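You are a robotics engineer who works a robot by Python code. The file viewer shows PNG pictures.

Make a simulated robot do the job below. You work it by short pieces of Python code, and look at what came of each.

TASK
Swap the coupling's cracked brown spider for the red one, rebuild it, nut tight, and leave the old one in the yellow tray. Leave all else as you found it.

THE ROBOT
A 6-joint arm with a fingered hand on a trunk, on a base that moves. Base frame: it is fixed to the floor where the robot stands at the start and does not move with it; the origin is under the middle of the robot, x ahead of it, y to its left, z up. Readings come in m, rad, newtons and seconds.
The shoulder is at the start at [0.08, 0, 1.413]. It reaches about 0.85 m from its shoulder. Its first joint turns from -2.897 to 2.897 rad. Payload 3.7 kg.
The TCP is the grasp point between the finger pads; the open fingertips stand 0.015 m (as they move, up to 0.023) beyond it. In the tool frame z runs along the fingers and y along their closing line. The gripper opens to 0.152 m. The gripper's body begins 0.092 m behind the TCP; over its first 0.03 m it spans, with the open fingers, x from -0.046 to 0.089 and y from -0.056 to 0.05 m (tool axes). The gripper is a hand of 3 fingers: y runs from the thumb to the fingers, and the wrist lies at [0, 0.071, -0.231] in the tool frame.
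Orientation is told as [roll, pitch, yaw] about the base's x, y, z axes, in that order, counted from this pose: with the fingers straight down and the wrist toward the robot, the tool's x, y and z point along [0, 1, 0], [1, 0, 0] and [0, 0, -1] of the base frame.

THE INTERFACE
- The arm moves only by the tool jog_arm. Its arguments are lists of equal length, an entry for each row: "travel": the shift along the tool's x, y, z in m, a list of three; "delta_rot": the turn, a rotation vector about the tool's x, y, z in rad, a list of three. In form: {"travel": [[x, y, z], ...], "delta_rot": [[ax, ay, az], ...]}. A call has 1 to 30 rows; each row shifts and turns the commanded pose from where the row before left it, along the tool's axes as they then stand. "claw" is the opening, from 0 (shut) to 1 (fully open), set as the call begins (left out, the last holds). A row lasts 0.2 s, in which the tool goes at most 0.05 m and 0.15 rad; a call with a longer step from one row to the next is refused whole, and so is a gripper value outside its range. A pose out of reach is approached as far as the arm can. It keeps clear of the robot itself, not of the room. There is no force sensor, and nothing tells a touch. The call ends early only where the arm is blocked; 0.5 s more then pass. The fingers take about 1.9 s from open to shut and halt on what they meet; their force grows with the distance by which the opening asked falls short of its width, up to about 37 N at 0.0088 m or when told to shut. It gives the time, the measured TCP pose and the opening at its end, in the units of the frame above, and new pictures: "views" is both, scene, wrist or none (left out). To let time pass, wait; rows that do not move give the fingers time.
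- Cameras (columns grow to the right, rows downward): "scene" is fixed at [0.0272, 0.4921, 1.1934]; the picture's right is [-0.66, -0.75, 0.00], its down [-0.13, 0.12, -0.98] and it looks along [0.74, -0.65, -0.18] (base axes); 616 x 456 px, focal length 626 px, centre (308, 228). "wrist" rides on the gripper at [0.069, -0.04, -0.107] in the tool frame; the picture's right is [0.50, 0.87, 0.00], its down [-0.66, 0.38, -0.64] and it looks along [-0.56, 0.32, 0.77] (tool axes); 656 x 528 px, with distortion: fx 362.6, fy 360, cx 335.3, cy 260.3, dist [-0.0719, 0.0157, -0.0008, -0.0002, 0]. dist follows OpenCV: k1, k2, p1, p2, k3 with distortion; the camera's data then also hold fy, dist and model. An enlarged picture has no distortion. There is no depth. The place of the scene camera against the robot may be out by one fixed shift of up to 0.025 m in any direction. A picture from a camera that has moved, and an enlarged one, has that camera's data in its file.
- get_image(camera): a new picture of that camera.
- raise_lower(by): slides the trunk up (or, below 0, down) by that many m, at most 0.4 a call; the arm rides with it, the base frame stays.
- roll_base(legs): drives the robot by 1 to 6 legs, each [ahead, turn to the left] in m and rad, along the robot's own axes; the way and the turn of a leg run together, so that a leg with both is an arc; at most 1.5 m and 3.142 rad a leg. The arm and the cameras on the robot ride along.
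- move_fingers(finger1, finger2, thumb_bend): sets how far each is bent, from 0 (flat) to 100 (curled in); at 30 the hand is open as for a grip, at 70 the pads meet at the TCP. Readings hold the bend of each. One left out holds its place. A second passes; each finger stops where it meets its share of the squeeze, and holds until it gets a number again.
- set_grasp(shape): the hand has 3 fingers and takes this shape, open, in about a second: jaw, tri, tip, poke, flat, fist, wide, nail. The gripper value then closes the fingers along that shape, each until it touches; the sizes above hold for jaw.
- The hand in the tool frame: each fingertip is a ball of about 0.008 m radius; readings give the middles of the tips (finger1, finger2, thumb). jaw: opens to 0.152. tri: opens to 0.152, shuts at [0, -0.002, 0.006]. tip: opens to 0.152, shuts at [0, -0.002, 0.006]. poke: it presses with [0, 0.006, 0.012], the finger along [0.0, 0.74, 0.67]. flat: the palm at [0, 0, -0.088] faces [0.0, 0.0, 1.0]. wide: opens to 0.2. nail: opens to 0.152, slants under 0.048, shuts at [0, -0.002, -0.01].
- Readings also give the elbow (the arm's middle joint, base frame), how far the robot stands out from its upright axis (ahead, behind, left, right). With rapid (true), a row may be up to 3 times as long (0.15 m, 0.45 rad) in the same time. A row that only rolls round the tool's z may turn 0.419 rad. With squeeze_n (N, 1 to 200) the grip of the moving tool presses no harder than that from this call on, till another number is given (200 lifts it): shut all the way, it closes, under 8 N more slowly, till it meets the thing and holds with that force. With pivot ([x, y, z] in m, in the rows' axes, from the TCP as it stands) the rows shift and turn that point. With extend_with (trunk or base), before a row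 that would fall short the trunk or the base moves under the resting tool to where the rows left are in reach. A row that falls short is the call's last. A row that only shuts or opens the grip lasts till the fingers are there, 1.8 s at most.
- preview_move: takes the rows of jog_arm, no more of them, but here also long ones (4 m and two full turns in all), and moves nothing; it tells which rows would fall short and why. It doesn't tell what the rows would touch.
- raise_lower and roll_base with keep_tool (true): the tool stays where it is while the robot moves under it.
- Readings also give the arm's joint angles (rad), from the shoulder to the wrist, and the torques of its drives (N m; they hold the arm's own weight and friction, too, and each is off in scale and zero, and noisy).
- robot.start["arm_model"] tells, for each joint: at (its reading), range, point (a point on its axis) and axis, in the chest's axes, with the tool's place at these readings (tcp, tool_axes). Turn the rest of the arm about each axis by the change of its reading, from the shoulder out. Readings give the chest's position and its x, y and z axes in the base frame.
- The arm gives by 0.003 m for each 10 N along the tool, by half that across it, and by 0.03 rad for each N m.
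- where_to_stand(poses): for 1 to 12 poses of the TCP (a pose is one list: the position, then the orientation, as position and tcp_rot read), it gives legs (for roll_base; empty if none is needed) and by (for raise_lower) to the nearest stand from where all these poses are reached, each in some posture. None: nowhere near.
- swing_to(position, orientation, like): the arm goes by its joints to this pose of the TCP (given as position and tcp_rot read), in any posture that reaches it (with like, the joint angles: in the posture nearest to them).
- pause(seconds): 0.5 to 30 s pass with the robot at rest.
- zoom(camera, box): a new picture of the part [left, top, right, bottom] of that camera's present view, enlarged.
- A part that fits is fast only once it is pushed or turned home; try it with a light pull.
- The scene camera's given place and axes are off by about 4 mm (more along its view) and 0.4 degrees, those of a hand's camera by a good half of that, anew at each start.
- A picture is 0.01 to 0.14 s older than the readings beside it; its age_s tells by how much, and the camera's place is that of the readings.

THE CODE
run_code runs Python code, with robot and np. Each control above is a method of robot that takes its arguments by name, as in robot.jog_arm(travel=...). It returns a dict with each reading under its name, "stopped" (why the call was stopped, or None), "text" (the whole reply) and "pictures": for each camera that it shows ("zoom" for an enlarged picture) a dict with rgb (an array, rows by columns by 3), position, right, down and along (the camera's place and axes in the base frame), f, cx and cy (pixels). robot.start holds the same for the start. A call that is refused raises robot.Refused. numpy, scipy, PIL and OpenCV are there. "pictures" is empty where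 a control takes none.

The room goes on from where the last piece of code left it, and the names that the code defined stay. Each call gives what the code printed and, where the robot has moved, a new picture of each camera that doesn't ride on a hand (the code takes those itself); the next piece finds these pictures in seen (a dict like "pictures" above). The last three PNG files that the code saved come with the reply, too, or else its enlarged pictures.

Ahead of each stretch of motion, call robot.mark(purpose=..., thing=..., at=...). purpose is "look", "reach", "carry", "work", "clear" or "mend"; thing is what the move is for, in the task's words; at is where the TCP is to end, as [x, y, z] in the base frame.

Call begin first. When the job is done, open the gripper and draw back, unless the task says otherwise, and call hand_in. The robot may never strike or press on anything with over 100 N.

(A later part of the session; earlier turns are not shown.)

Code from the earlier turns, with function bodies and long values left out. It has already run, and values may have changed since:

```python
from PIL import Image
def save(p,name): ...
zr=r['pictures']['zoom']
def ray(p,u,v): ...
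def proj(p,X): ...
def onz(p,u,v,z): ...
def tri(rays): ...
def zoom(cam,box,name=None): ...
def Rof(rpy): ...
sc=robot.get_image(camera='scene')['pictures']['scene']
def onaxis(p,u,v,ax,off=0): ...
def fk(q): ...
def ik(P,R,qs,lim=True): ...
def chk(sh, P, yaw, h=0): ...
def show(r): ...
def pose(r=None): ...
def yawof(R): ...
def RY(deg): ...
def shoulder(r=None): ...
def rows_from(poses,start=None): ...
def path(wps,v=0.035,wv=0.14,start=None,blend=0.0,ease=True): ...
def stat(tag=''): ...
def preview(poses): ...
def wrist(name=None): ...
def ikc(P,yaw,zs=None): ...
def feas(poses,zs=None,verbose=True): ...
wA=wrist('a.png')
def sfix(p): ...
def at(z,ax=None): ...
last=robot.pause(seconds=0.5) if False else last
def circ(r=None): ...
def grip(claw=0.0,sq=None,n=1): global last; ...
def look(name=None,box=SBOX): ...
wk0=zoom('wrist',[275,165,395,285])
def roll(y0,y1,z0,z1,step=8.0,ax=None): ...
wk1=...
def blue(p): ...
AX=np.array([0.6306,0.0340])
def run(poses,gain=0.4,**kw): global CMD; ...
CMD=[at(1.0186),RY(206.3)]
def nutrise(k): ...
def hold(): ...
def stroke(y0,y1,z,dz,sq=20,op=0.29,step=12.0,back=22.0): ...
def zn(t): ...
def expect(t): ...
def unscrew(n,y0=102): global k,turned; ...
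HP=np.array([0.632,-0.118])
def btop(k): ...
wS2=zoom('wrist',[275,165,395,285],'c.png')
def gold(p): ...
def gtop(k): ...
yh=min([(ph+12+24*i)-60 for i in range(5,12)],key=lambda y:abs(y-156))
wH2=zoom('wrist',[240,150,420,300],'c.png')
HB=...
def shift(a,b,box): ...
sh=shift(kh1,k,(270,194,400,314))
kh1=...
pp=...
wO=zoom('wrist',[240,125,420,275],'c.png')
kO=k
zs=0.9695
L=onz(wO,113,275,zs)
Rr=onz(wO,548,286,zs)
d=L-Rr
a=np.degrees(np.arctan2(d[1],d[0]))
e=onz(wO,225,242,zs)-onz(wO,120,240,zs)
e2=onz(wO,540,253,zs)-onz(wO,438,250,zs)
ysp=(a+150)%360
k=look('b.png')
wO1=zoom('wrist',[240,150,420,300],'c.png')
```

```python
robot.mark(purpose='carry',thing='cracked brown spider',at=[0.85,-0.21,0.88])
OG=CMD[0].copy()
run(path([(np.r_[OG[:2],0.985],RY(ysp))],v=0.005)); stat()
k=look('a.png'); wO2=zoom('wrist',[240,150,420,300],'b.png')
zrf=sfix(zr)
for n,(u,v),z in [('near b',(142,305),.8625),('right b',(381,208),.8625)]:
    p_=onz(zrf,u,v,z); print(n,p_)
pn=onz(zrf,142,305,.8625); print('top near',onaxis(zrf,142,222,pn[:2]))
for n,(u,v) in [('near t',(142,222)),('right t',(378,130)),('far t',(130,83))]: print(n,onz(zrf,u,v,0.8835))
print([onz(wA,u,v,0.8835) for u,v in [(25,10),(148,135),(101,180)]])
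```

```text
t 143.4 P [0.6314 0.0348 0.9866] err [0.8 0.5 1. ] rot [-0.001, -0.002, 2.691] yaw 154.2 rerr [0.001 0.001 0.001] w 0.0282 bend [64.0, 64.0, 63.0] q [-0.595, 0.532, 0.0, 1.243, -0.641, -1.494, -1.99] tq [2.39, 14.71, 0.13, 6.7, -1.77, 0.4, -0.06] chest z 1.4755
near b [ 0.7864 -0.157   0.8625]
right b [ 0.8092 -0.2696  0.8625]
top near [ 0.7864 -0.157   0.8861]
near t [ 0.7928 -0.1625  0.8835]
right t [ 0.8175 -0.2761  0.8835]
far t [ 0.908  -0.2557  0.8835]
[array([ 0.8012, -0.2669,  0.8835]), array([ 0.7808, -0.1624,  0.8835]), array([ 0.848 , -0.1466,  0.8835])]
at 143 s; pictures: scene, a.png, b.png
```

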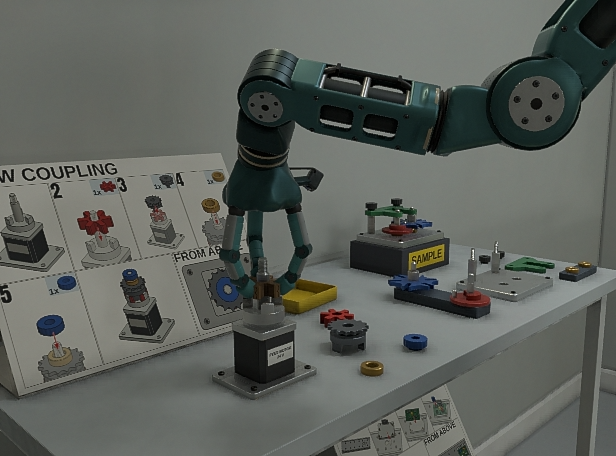

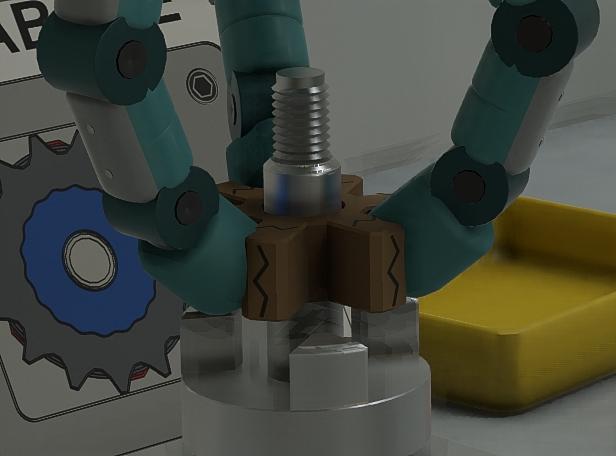

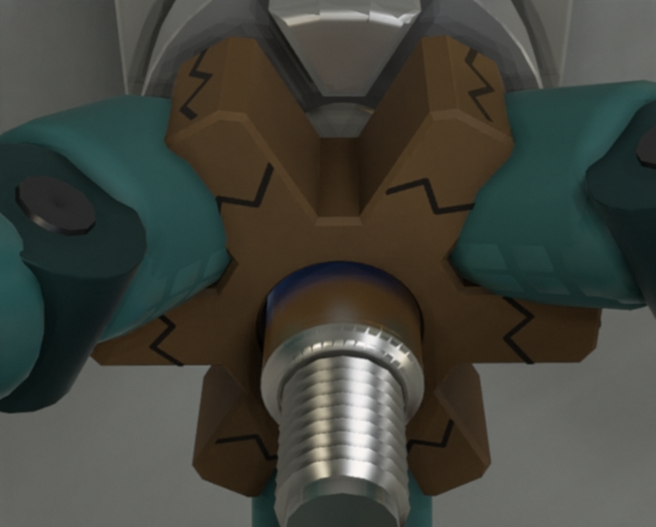

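```python
scf=sfix(sc)
bR=onz(wA,163,169,0.865); print('board corner',bR, proj(scf,bR))
print('board L',onz(scf,19,397,0.8635))
# right edge of the board: plane through wrist cam and edge
o,d1=ray(wA,163,169); o,d2=ray(wA,101,205); n=np.cross(d1,d2)
for uv in [(221,153),(240,205),(256,248)]:
    os_,ds=ray(scf,*uv); t=((o-os_)@n)/(ds@n); print(uv,os_+t*ds)
print('sample',onz(scf,350,268,.8625),onz(scf,398,279,.8625))
for y_ in (150,160,170,175):
    print(y_,ikc((0.838,-0.207,1.05),y_),ikc((0.838,-0.207,0.88),y_,1.325))
```

```text
board corner [ 0.8012 -0.1284  0.865 ] [[278.6907 315.1584]]
board L [0.7679 0.2895 0.8635]
(221, 153) [ 1.0107 -0.1618  1.1203]
(240, 205) [ 0.9366 -0.1503  1.0318]
(256, 248) [ 0.8789 -0.1416  0.9639]
sample [ 0.9592 -0.4534  0.8625] [ 0.8294 -0.4607  0.8625]
150 (True, array([ 0.  ,  0.94,  0.  ,  0.68, -0.47, -1.09, -2.37])) (True, array([ 0.  ,  0.96,  0.  ,  0.56, -0.49, -1.  , -2.32]))
160 (True, array([ 0.02,  0.9 ,  0.  ,  0.77, -0.34, -1.05, -2.59])) (True, array([ 0.02,  0.91,  0.  ,  0.67, -0.36, -0.97, -2.56]))
170 (True, array([ 0.04,  0.87,  0.  ,  0.82, -0.21, -1.02, -2.82])) (True, array([ 0.04,  0.88,  0.  ,  0.73, -0.22, -0.95, -2.8 ]))
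175 (True, array([ 0.05,  0.87,  0.  ,  0.83, -0.14, -1.01, -2.93])) (True, array([ 0.05,  0.87,  0.  ,  0.75, -0.14, -0.94, -2.92]))
at 143 s; pictures: none, as the robot has not moved
```

```python
pp=path([(np.r_[OG[:2],1.04],RY(ysp))],v=0.012,ease=False)
pp+=path([(np.r_[OG[:2],1.052],RY(ysp)),(np.array([0.72,-0.17,1.05]),RY(152)),(np.array([0.83,-0.207,1.04]),RY(150))],v=0.035,blend=0.012,start=list(pp[-1]))
if feas(pp):
    run(pp); stat(); print(circ())
    wT=wrist('a.png'); wT1=zoom('wrist',[200,0,470,215],'b.png'); wO3=zoom('wrist',[240,150,420,300],'c.png')
```

```text
rows 16 min j6 -1.667 min j7 -2.474 min j4 0.74 bad []
 t 147.1 P [ 0.8313 -0.2108  1.0394] err [ 0.8 -2.3 -0.4] rot [0.001, 0.001, 2.617] yaw 149.9 rerr [-0.001 -0.    -0.001] w 0.0274 bend [64.0, 64.0, 63.0] q [0.007, 0.899, 0.0, 0.731, -0.463, -1.093, -2.375] tq [0.0, 17.4, 0.5, 6.54, -0.73, 0.38, 0.06] chest z 1.4755
(array([-0.0006, -0.0002,  0.0049]), np.float64(0.020255122757057046), array([ 0.8317, -0.2104,  1.0345]))
at 147 s; pictures: scene, a.png, b.png, c.png
```

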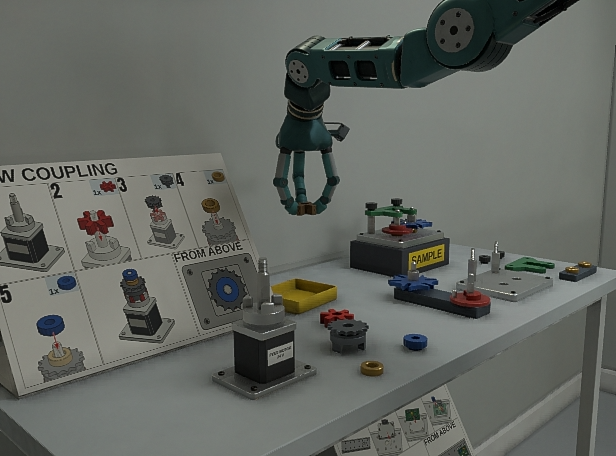

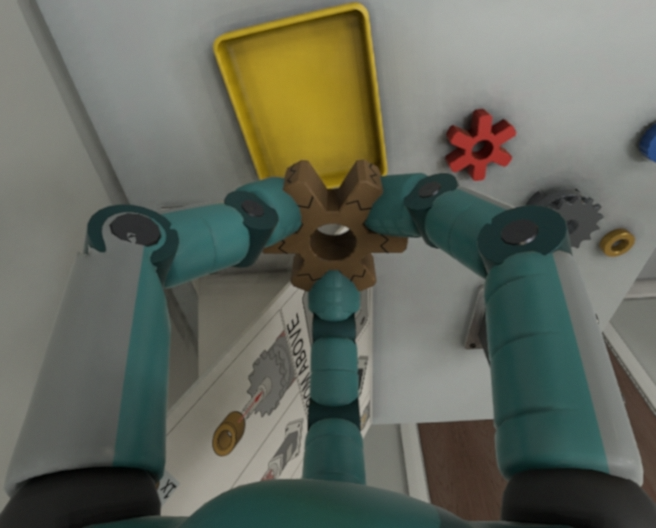

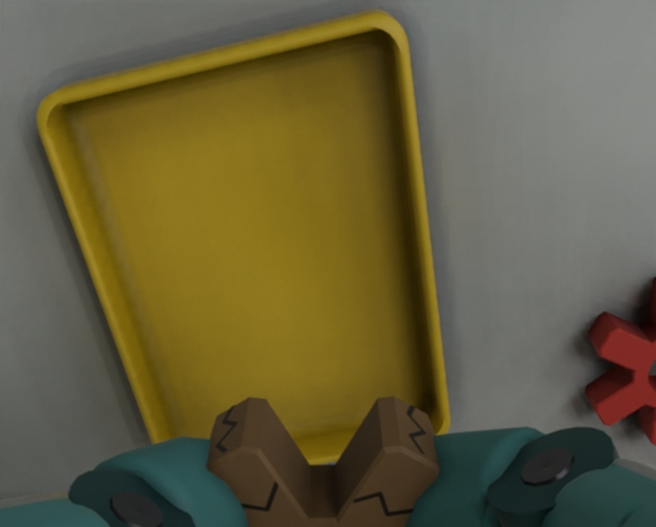

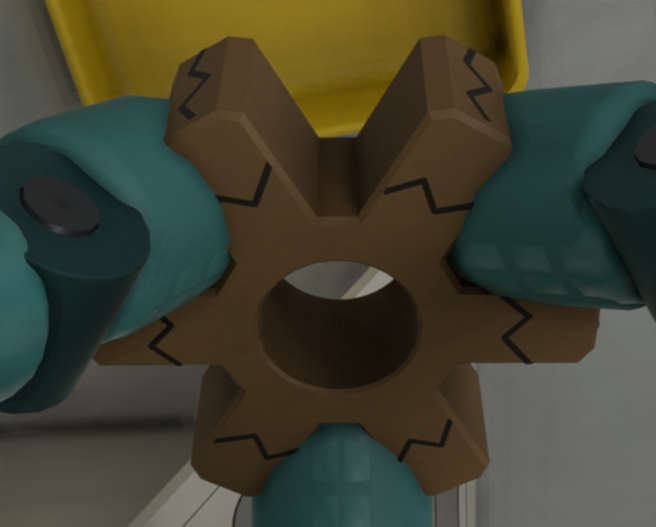

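```python
zt_=0.884
E={'top':[(80,85),(360,14)],'right':[(414,70),(449,400)],'left':[(40,135),(148,435)],'bot':[(320,464)]}
for n,v in E.items(): print(n,[onz(wT1,u,w_,zt_)[:2] for u,w_ in v])
a0,a1=[onz(wT1,u,w_,zt_)[:2] for u,w_ in E['right']]; ul=(a1-a0)/np.linalg.norm(a1-a0); us=np.array([ul[1],-ul[0]])
print('long az',np.degrees(np.arctan2(ul[1],ul[0])))
co={n:np.mean([onz(wT1,u,w_,zt_)[:2] for u,w_ in v],0) for n,v in E.items()}
l0,l1=co['top']@ul,co['bot']@ul; s0,s1_=co['right']@us,co['left']@us
TC=ul*(l0+l1)/2+us*(s0+s1_)/2; print('size',l1-l0,s1_-s0,'centre',TC)
wT2=zoom('wrist',[425,95,535,195],'b.png')
st_=zoom('scene',[262,262,362,338],'a.png')
print(proj(sfix(st_),[np.r_[ul*l+us*s,zt_] for l in (l0,l1) for s in (s0,s1_)]))
print('nut',onz(wT,650,142,.877),'spacer',onz(wT,620,243,.871),'red',onz(wT,484,149,.878))
sf=zoom('scene',[265,150,365,226],'c.png')
```

```text
top [array([ 0.8951, -0.2581]), array([ 0.8217, -0.2732])]
right [array([ 0.8073, -0.2614]), array([ 0.7897, -0.1702])]
left [array([ 0.9081, -0.2466]), array([ 0.8911, -0.1575])]
bot [array([ 0.8326, -0.1465])]
long az 100.90118555320862
size 0.12181335758022849 0.1018528085031154 centre [ 0.8484 -0.2055]
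[[469.8924 150.2758]
 [206.5691  97.0517]
 [216.4895 244.8384]
 [-55.4033 181.7353]]
nut [ 0.5801 -0.187   0.877 ] spacer [ 0.5473 -0.0812  0.871 ] red [ 0.714  -0.1784  0.878 ]
at 147 s; pictures: b.png, a.png, c.png
```

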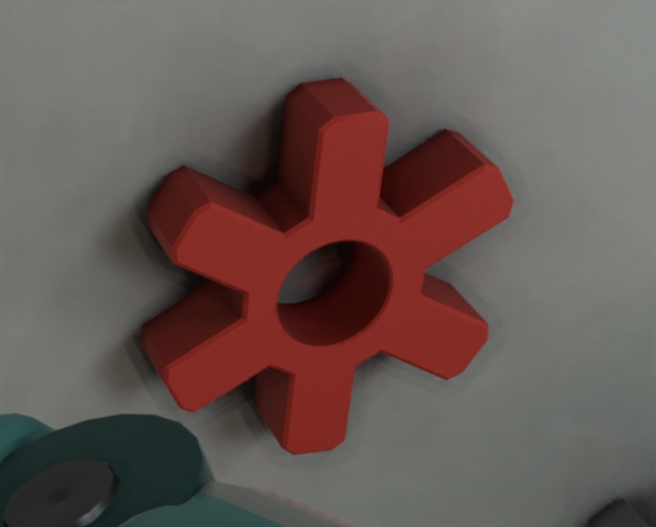

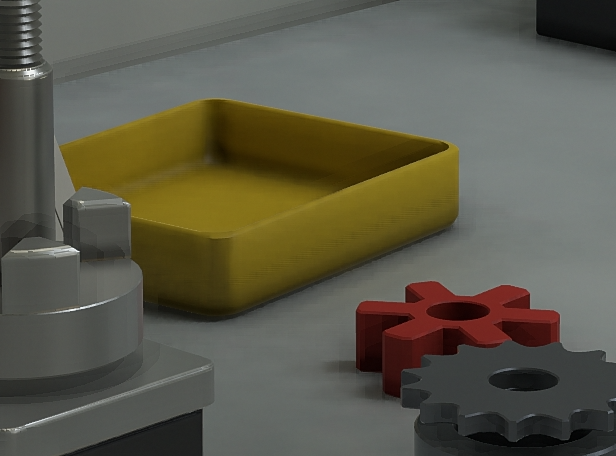

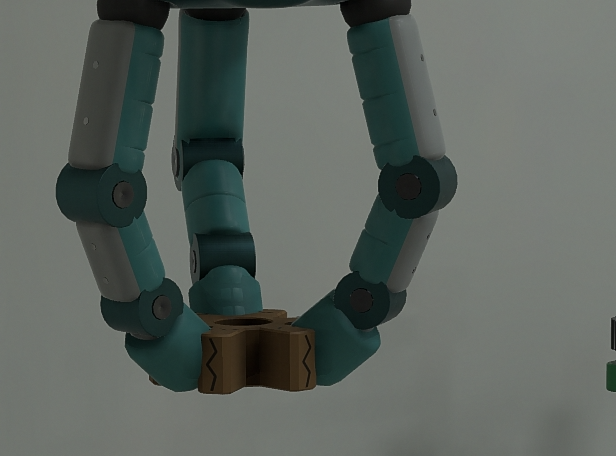

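```python
TP=np.array([0.8453,-0.2102])
print(ikc(at(1.04,TP),176),ikc(at(0.878,TP),176,1.335))
robot.mark(purpose='carry',thing='cracked brown spider',at=at(0.88,TP).tolist())
run(path([(at(1.04,TP),RY(176))],v=0.03,wv=0.14)); stat()
def trunk(by):
    global last,CMD
    last=robot.raise_lower(by=by); 
    if last['stopped']: print(last['text'])
    CMD[0]=CMD[0]+[0,0,by]; CMD[0]=CMD[0]+0.5*(pose()[0]-CMD[0])
trunk(-0.135); stat()
wT=wrist('a.png'); st_=zoom('scene',[255,245,365,326],'b.png')
```

```text
(True, array([ 0.06,  0.9 ,  0.  ,  0.72, -0.12, -0.93, -2.95])) (True, array([ 0.06,  0.92,  0.  ,  0.59, -0.13, -0.83, -2.93]))
 t 148.6 P [ 0.8443 -0.2103  1.0426] err [-0.6 -0.1  1.6] rot [-0.004, 0.008, 3.075] yaw 176.2 rerr [ 0.002 -0.005  0.002] w 0.0274 bend [64.0, 64.0, 63.0] q [0.065, 0.894, 0.0, 0.749, -0.115, -0.946, -2.955] tq [0.64, 17.92, 0.35, 6.75, -0.11, 0.74, 0.0] chest z 1.4755
 t 150.9 P [ 0.8459 -0.2107  0.9079] err [ 0.5 -0.2  0.9] rot [-0.007, 0.008, 3.072] yaw 176.0 rerr [ 0.005 -0.005 -0.001] w 0.0274 bend [64.0, 64.0, 63.0] q [0.065, 0.895, 0.0, 0.744, -0.115, -0.942, -2.953] tq [0.59, 18.71, -0.2, 5.92, -0.3, 0.96, -0.03] chest z 1.3398
at 151 s; pictures: scene, a.png, b.png
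```

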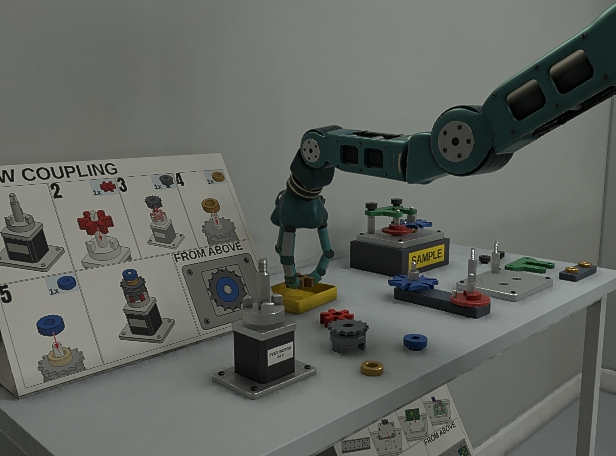

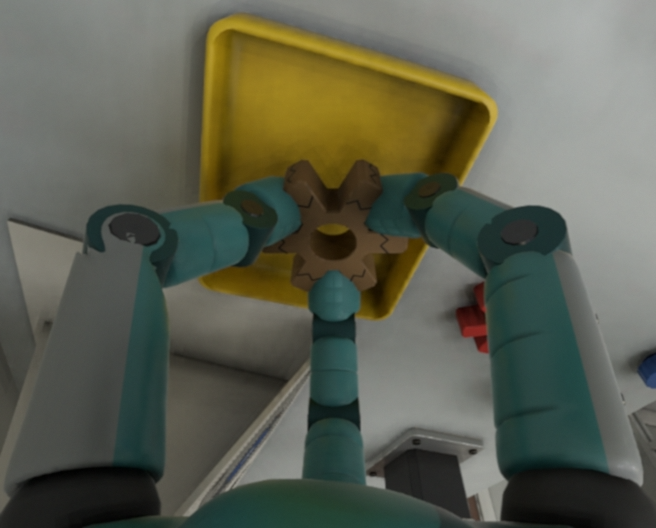

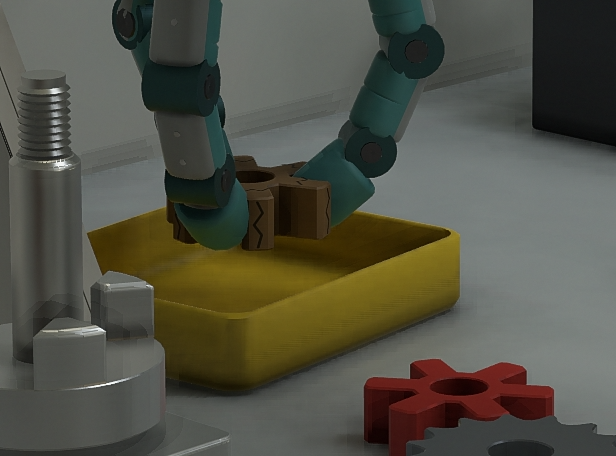

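```python
P,R=pose()
for n,(u,v),ax in [('far',(203,120),us),('near',(455,190),us),('right',(360,50),ul),('left',(270,303),ul)]:
    print(n,round((onz(wT,u,v,0.884)[:2]-CMD[0][:2])@ax,4))
run(path([(at(0.8795,TP),RY(176))],v=0.008)); stat()
TB=[255,245,365,326]
kt0=zoom('scene',TB,'b.png'); wt0=zoom('wrist',[240,130,420,280],'a.png')
```

```text
far 0.0548
near -0.0451
right -0.0588
left 0.0661
 t 152.4 P [ 0.8446 -0.2105  0.8807] err [-0.4 -0.2  0.7] rot [0.0, 0.002, 3.073] yaw 176.1 rerr [-0.    -0.001  0.001] w 0.0275 bend [64.0, 64.0, 63.0] q [0.063, 0.929, 0.0, 0.569, -0.138, -0.808, -2.927] tq [0.02, 17.04, 0.46, 6.04, -0.03, 0.53, -0.03] chest z 1.3398
at 152 s; pictures: scene, b.png, a.png
```

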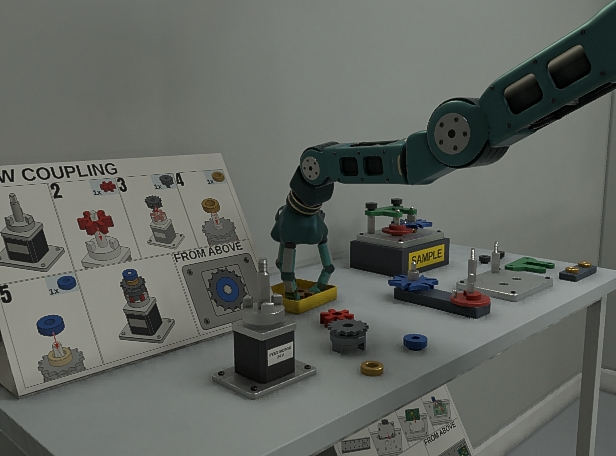

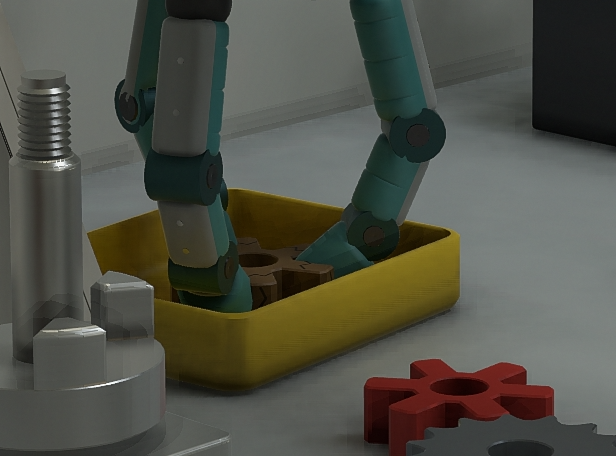

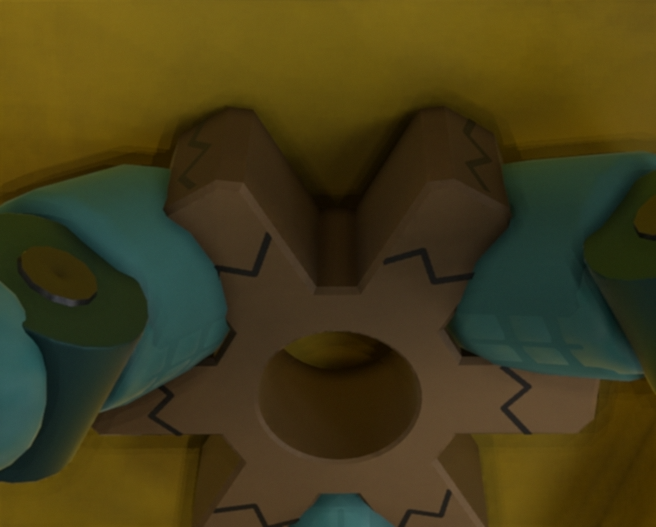

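```python
run([(CMD[0]+[0,0,-0.0015],RY(176)),(CMD[0]+[0,0,-0.003],RY(176))]); stat()
kt1=zoom('scene',TB,'b.png'); wt1=zoom('wrist',[240,130,420,280],'a.png')
print(shift(kt0,kt1,(242,245,325,285)),shift(kt0,kt1,(380,100,450,170)))
```

```text
t 153.3 P [ 0.8449 -0.2098  0.88  ] err [-0.1  0.3  1.8] rot [0.0, 0.003, 3.073] yaw 176.1 rerr [-0.    -0.002  0.001] w 0.0275 bend [64.0, 64.0, 63.0] q [0.063, 0.939, 0.0, 0.541, -0.14, -0.792, -2.923] tq [0.7, 15.28, 0.08, 3.71, 0.03, 0.51, -0.05] chest z 1.3409
(-2, 0, 0.98) (-2, 1, 0.99)
at 153 s; pictures: scene, b.png, a.png
```

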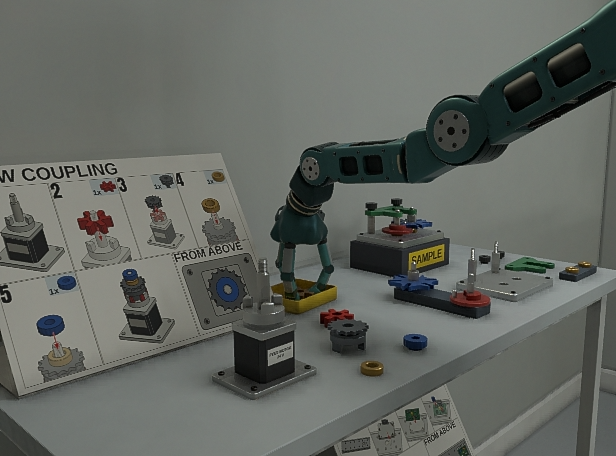

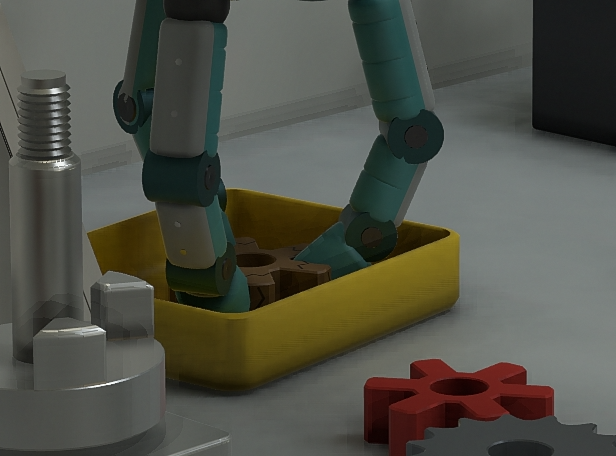

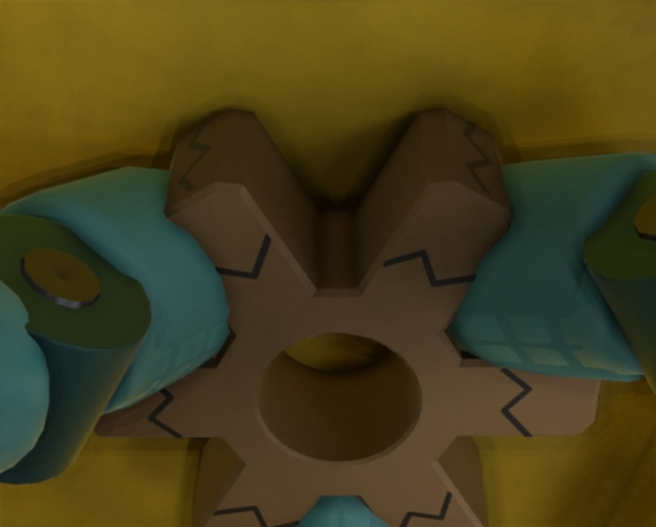

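```python
robot.mark(purpose='clear',thing='cracked brown spider',at=at(0.92,TP).tolist())
p_=CMD[0]+[0,0,0.003]
run([(p_,RY(176))]*4,claw=0.29); stat(); print(circ())
kt2=zoom('scene',TB,'b.png'); wt2=zoom('wrist',[240,130,420,280],'a.png')
```

```text
t 154.6 P [ 0.8443 -0.2083  0.8793] err [-0.4  1.1 -1.1] rot [0.0, 0.002, 3.073] yaw 176.1 rerr [-0.    -0.001  0.001] w 0.0472 bend [57.0, 57.0, 58.0] q [0.061, 0.93, 0.0, 0.565, -0.14, -0.806, -2.925] tq [0.51, 16.97, 0.29, 4.82, -0.2, 0.48, -0.04] chest z 1.3405
(array([0.0002, 0.0007, 0.0056]), np.float64(0.031878349056277136), array([ 0.8436, -0.2084,  0.8737]))
at 155 s; pictures: scene, b.png, a.png
```

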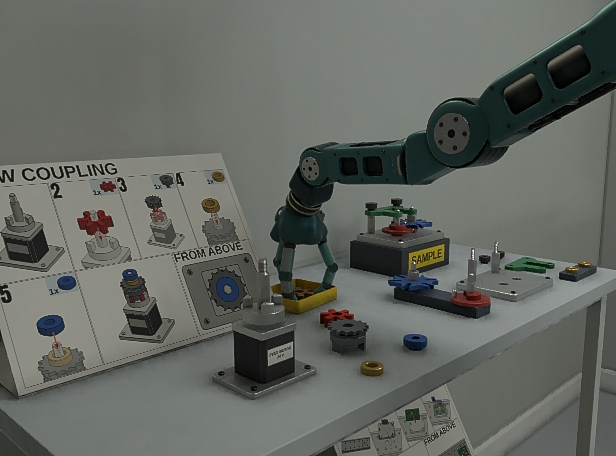

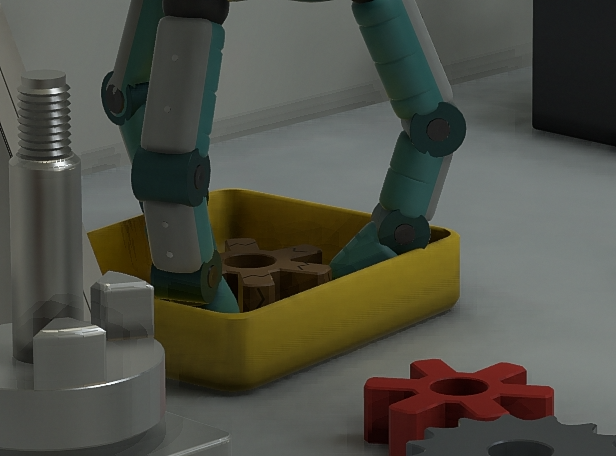

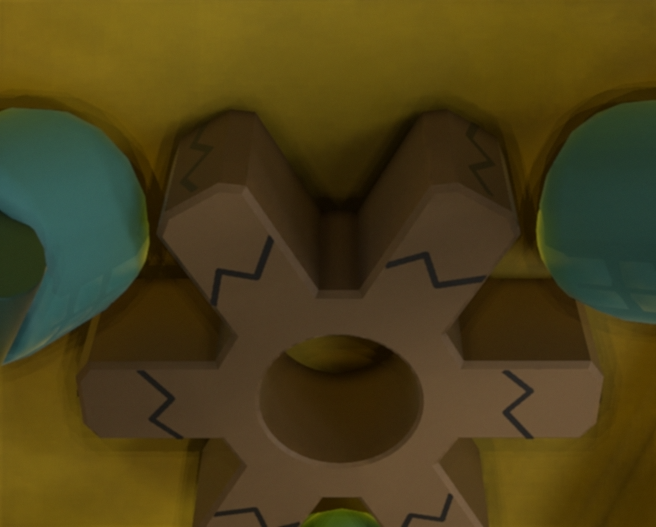

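```python
RP=np.array([0.7155,-0.1786])
robot.mark(purpose='reach',thing='red spider',at=at(0.877,RP).tolist())
pp=path([(np.r_[CMD[0][:2],0.905],RY(176))],v=0.013,ease=False)
pp+=path([(np.r_[CMD[0][:2],0.925],RY(174)),(at(0.925,RP),RY(130)),(at(0.903,RP),RY(128.3))],v=0.03,blend=0.012,start=list(pp[-1]))
if feas(pp):
    run(pp); stat()
    wR=zoom('wrist',[240,125,420,275],'c.png'); kr=zoom('scene',[285,262,385,338],'b.png')
```

```text
rows 10 min j6 -1.653 min j7 -2.945 min j4 0.64 bad []
 t 157.1 P [ 0.7141 -0.1772  0.9018] err [-0.8  0.8 -0.7] rot [-0.001, -0.003, 2.233] yaw 127.9 rerr [ 0.002  0.001 -0.004] w 0.0449 bend [58.0, 58.0, 58.0] q [-0.136, 0.559, 0.0, 1.389, -0.642, -1.63, -2.096] tq [0.6, 14.22, 0.3, 5.23, -0.66, 0.42, -0.07] chest z 1.3405
at 157 s; pictures: scene, c.png, b.png
```

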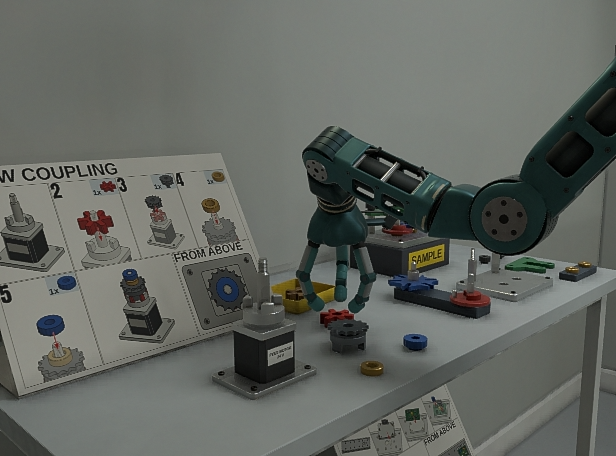

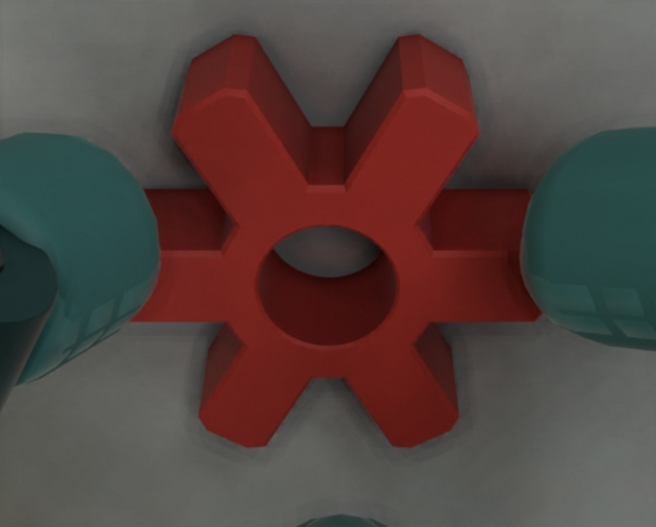

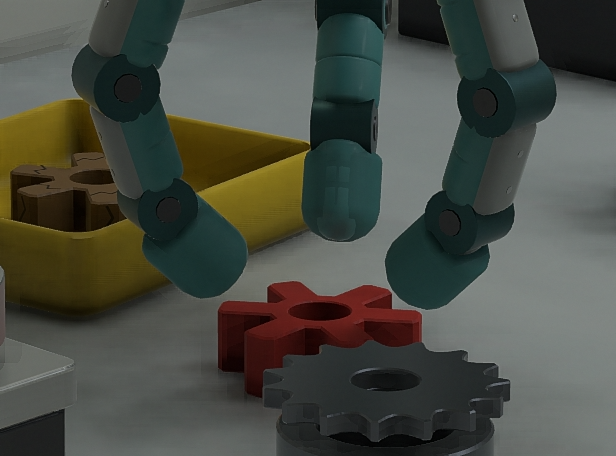

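```python
P,R=pose()
CAMt={k:(R.T@(np.array(wR[k])-(P if k=='position' else 0))) for k in ('position','right','down','along')}
print(CAMt)
def tool_pt(p,u,v,zt):
    q=dict(CAMt); q.update({k:p[k] for k in ('f','cx','cy')}); return onz(q,u,v,zt)
print('nut ref',tool_pt(wk0,325,329,0.001),tool_pt(wk1,328,329,0.001))
print('spacer',tool_pt(wS2,324,301,0.004))
print('old spider',tool_pt(wO3,338,324,-0.001), 'first grip', tool_pt(wO1,337,316,0.0))
print('hub',tool_pt(wH2,355,322,0.0))
h=CMD[0][2]-0.877
print('red',h,tool_pt(wR,328,285,h), 'size',np.linalg.norm(tool_pt(wR,212,97,h)-tool_pt(wR,430,441,h)))
print('old size',np.linalg.norm(tool_pt(wO3,200,123,-.001)-tool_pt(wO3,462,484,-.001)))
```

```text
{'position': array([ 0.0706, -0.0395, -0.1077]), 'right': array([0.5007, 0.8656, 0.0025]), 'down': array([-0.6634,  0.3856, -0.6412]), 'along': array([-0.556 ,  0.3194,  0.7673])}
nut ref [0.0004 0.0004 0.001 ] [0.0005 0.0006 0.001 ]
spacer [ 0.001  -0.0001  0.004 ]
old spider [ 0.0006 -0.0003 -0.001 ] first grip [ 0.0008 -0.0006  0.    ]
hub [0.001  0.0015 0.    ]
red 0.025519999999999987 [-0.0005 -0.0014  0.0255] size 0.055171439290939914
old size 0.05472065634442067
at 157 s; pictures: none, as the robot has not moved
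```

```python
off=CMD[1]@np.array([-0.0011,-0.0014,0]); RP=CMD[0][:2]+off[:2]; print(RP)
run(path([(at(0.8785,RP),RY(128.2))],v=0.01),claw=0.35); stat()
kr=zoom('scene',[285,262,385,338],'a.png')
grip(0,10); stat(); print(circ())
wR1=zoom('wrist',[240,150,420,300],'c.png'); kr=zoom('scene',[285,262,385,338],'b.png')
```

```text
[ 0.7167 -0.1785]
 t 158.0 P [ 0.7178 -0.1773  0.8783] err [ 0.7  0.7 -0.1] rot [0.0, -0.003, 2.234] yaw 128.0 rerr [ 0.001  0.001 -0.002] w 0.0531 bend [56.0, 56.0, 56.0] q [-0.133, 0.552, 0.0, 1.307, -0.639, -1.557, -2.047] tq [-0.59, 13.52, 0.12, 5.87, -0.87, 0.22, 0.05] chest z 1.3405
 t 159.3 P [ 0.7175 -0.1768  0.8786] err [0.4 1.2 0.2] rot [-0.001, -0.003, 2.234] yaw 128.0 rerr [ 0.002  0.    -0.002] w 0.033 bend [60.0, 62.0, 61.0] q [-0.133, 0.55, 0.0, 1.309, -0.639, -1.557, -2.047] tq [0.53, 13.92, -0.55, 5.84, -0.76, 0.26, -0.01] chest z 1.3405
(array([ 0.0013, -0.0002,  0.0059]), np.float64(0.025338227653880035), array([ 0.7166, -0.1778,  0.8727]))
at 159 s; pictures: scene, a.png, c.png, b.png
```

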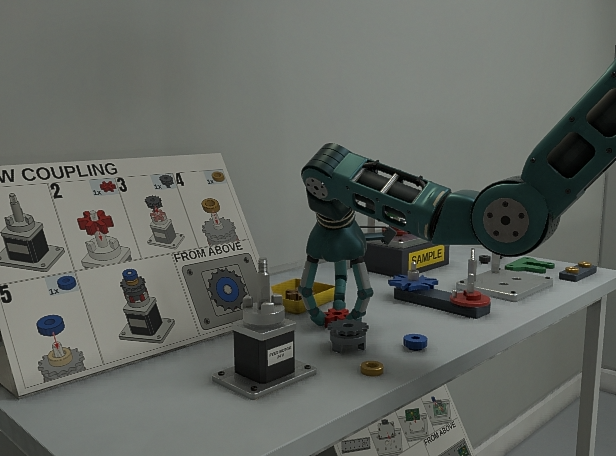

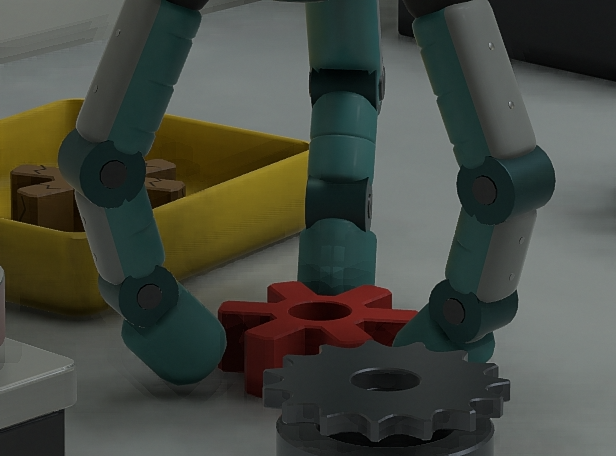

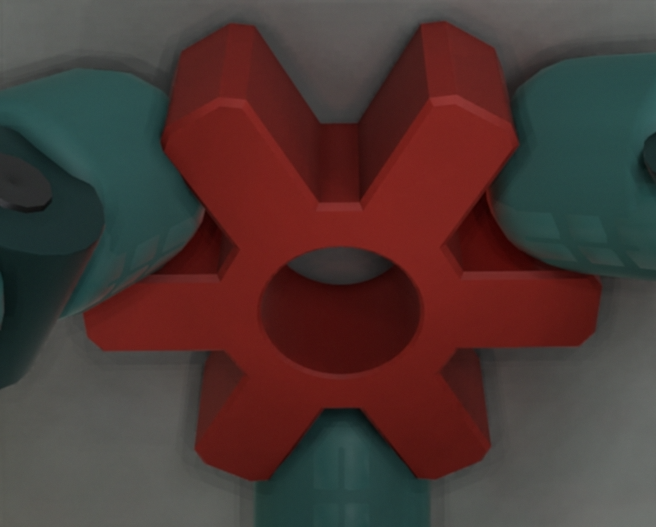

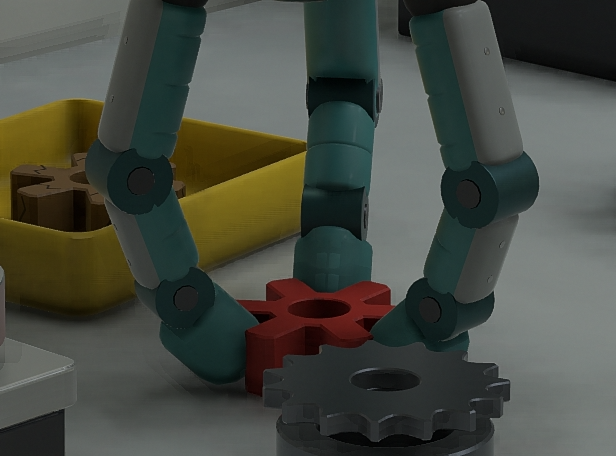

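```python
robot.mark(purpose='carry',thing='red spider',at=at(0.970).tolist())
trunk(0.134); stat()
wR2=zoom('wrist',[240,150,420,300]); print(shift(wR1,wR2,(250,200,430,400)))
pp=path([(np.array([0.69,-0.11,1.05]),RY(137)),(at(1.05),RY(ysp)),(at(1.039),RY(ysp))],v=0.03,blend=0.008)
if feas(pp):
    run(pp); stat(); print(circ())
    wR3=zoom('wrist',[240,130,420,280],'c.png'); k=look('b.png',[226,222,302,298]); wrist('a.png')
```

```text
t 161.3 P [ 0.7169 -0.1775  1.0118] err [-0.1  0.2 -0.3] rot [0.0, -0.003, 2.234] yaw 128.0 rerr [ 0.001  0.001 -0.002] w 0.0279 bend [64.0, 64.0, 63.0] q [-0.133, 0.55, 0.0, 1.306, -0.639, -1.555, -2.047] tq [0.46, 13.53, 0.43, 5.75, -0.74, 0.33, -0.04] chest z 1.4748
(-120, -196, 0.67)
rows 10 min j6 -1.686 min j7 -2.145 min j4 1.34 bad []
 t 163.8 P [0.6311 0.0352 1.0376] err [ 0.3  0.7 -0.8] rot [0.003, -0.005, 2.691] yaw 154.2 rerr [-0.     0.003  0.001] w 0.0269 bend [64.0, 64.0, 63.0] q [-0.599, 0.567, 0.0, 1.379, -0.641, -1.635, -2.093] tq [0.94, 14.1, -0.04, 5.92, -0.64, 0.43, 0.01] chest z 1.4739
(array([-0.0002,  0.0008,  0.0048]), np.float64(0.01978037888687117), array([0.6304, 0.0357, 1.0328]))
at 164 s; pictures: scene, c.png, b.png, a.png
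```

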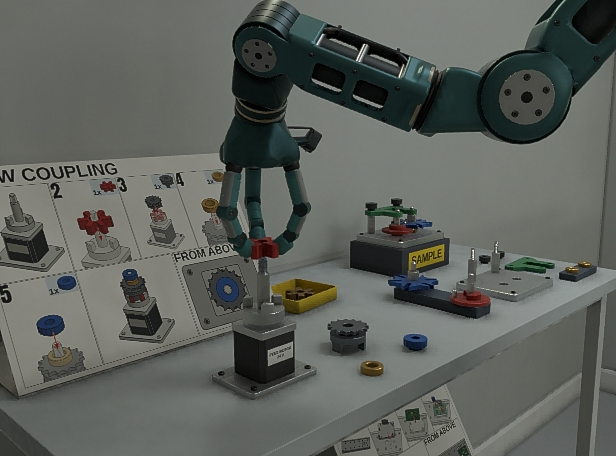

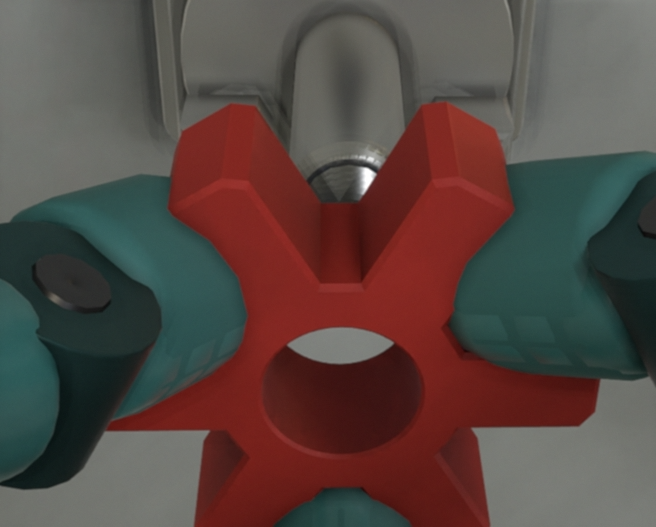

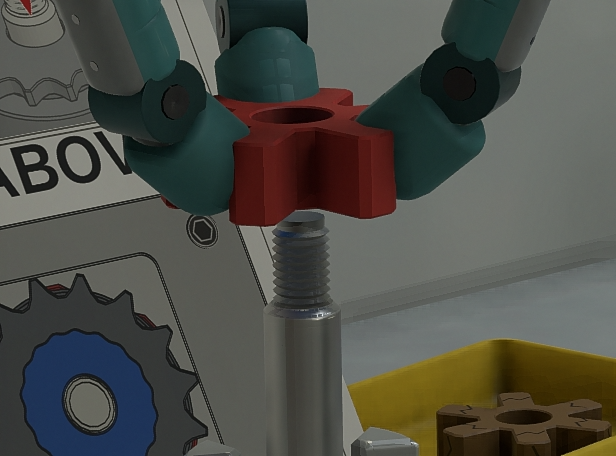

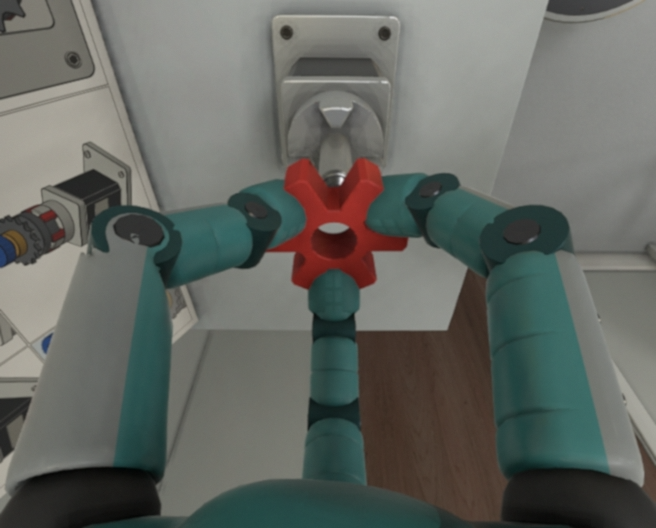

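```python
CMD[0][:2]=AX+np.array([0.0003,0.0013])
run(path([(at(1.034),RY(ysp)),(at(0.988),RY(ysp))],v=0.007)); stat(); print(circ())
wR4=zoom('wrist',[240,130,420,280],'c.png'); k=look('b.png')
```

```text
t 166.1 P [0.6313 0.0344 0.9892] err [0.4 0.2 0.7] rot [0.001, -0.005, 2.691] yaw 154.2 rerr [0.001 0.003 0.001] w 0.0266 bend [64.0, 64.0, 64.0] q [-0.595, 0.536, 0.0, 1.246, -0.639, -1.503, -1.997] tq [2.13, 13.05, -0.07, 5.85, -1.6, 0.39, -0.08] chest z 1.4738
(array([-0.0002,  0.0015,  0.0048]), np.float64(0.019443966428417774), array([0.63  , 0.0352, 0.9844]))
at 166 s; pictures: scene, c.png, b.png
```

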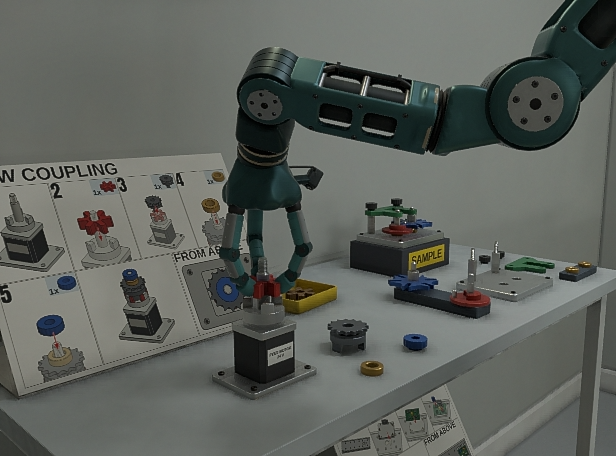

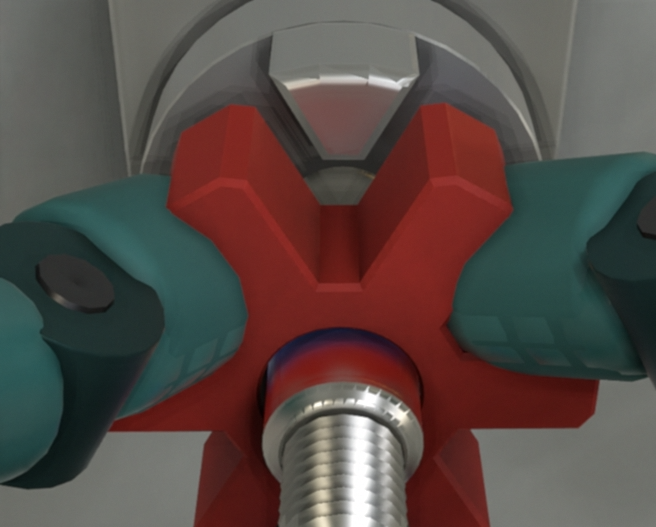

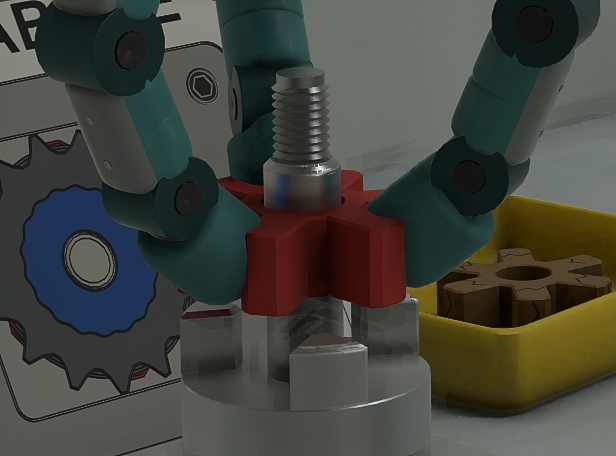

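```python
robot.mark(purpose='work',thing='red spider',at=at(0.968).tolist())
run(path([(at(0.9672),RY(153.6))],v=0.004)); stat(); print(circ())
wR5=zoom('wrist',[240,130,420,280],'c.png'); k=look('b.png')
```

```text
t 167.9 P [0.6301 0.0345 0.9697] err [-0.3  0.3  1.5] rot [-0.005, -0.001, 2.68] yaw 153.6 rerr [ 0.003 -0.001 -0.   ] w 0.0262 bend [64.0, 64.0, 64.0] q [-0.595, 0.531, 0.0, 1.182, -0.648, -1.449, -1.944] tq [3.08, 12.6, 0.24, 5.64, -2.26, 0.01, -0.25] chest z 1.4738
(array([-0.0002,  0.0015,  0.0048]), np.float64(0.019443966428417774), array([0.6288, 0.0353, 0.9649]))
at 168 s; pictures: scene, c.png, b.png
```

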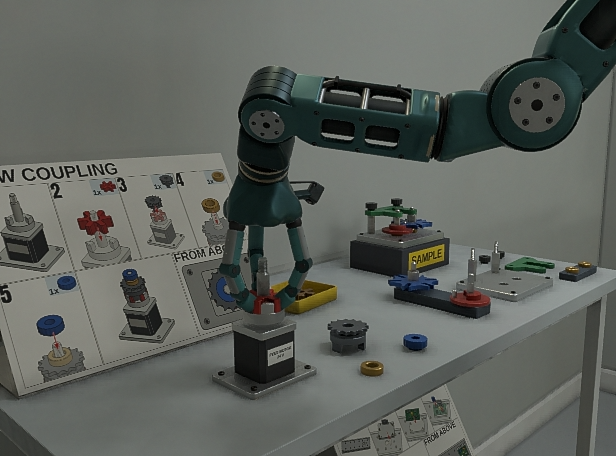

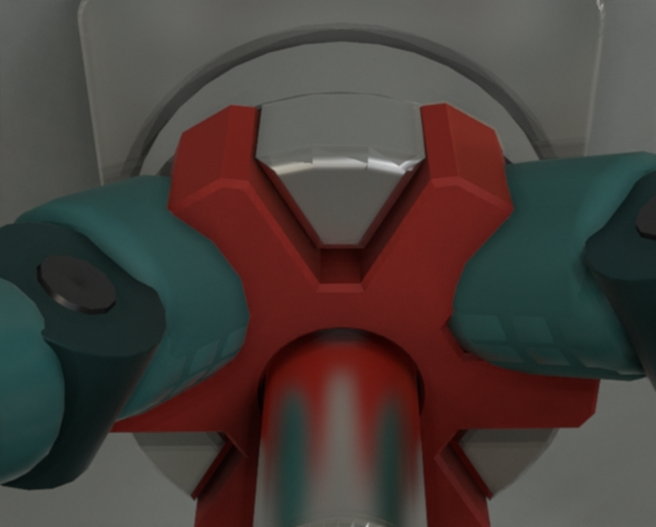

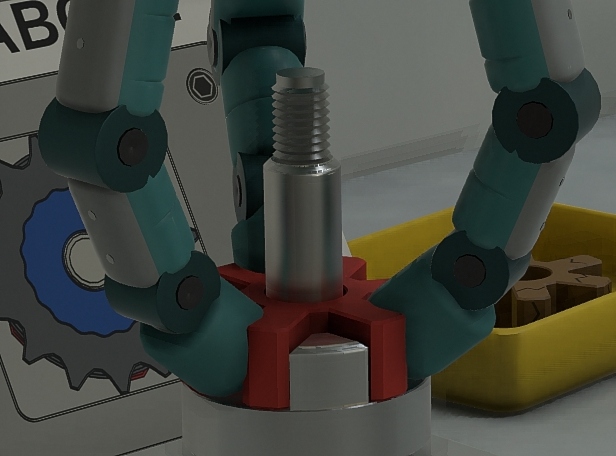

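```python
robot.mark(purpose='clear',thing='red spider',at=at(1.045).tolist())
p_=CMD[0]+[0,0,0.001]
run([(p_,RY(153.6))]*4,claw=0.46); stat()
k=look('b.png'); wR6=zoom('wrist',[240,130,420,280],'c.png')
Image.fromarray(np.vstack([kO['rgb'][240:440,150:470],k['rgb'][240:440,150:470]])).resize((960,1200)).save('a.png')
```

```text
t 169.2 P [0.6313 0.0311 0.967 ] err [ 0.5 -1.9 -1.3] rot [0.0, 0.003, 2.681] yaw 153.6 rerr [-0.001 -0.002  0.   ] w 0.0738 bend [50.0, 51.0, 51.0] q [-0.593, 0.529, 0.0, 1.182, -0.651, -1.447, -1.946] tq [0.17, 13.89, 0.1, 5.92, -0.78, 0.2, -0.03] chest z 1.4723
at 169 s; pictures: scene, b.png, c.png, a.png
```

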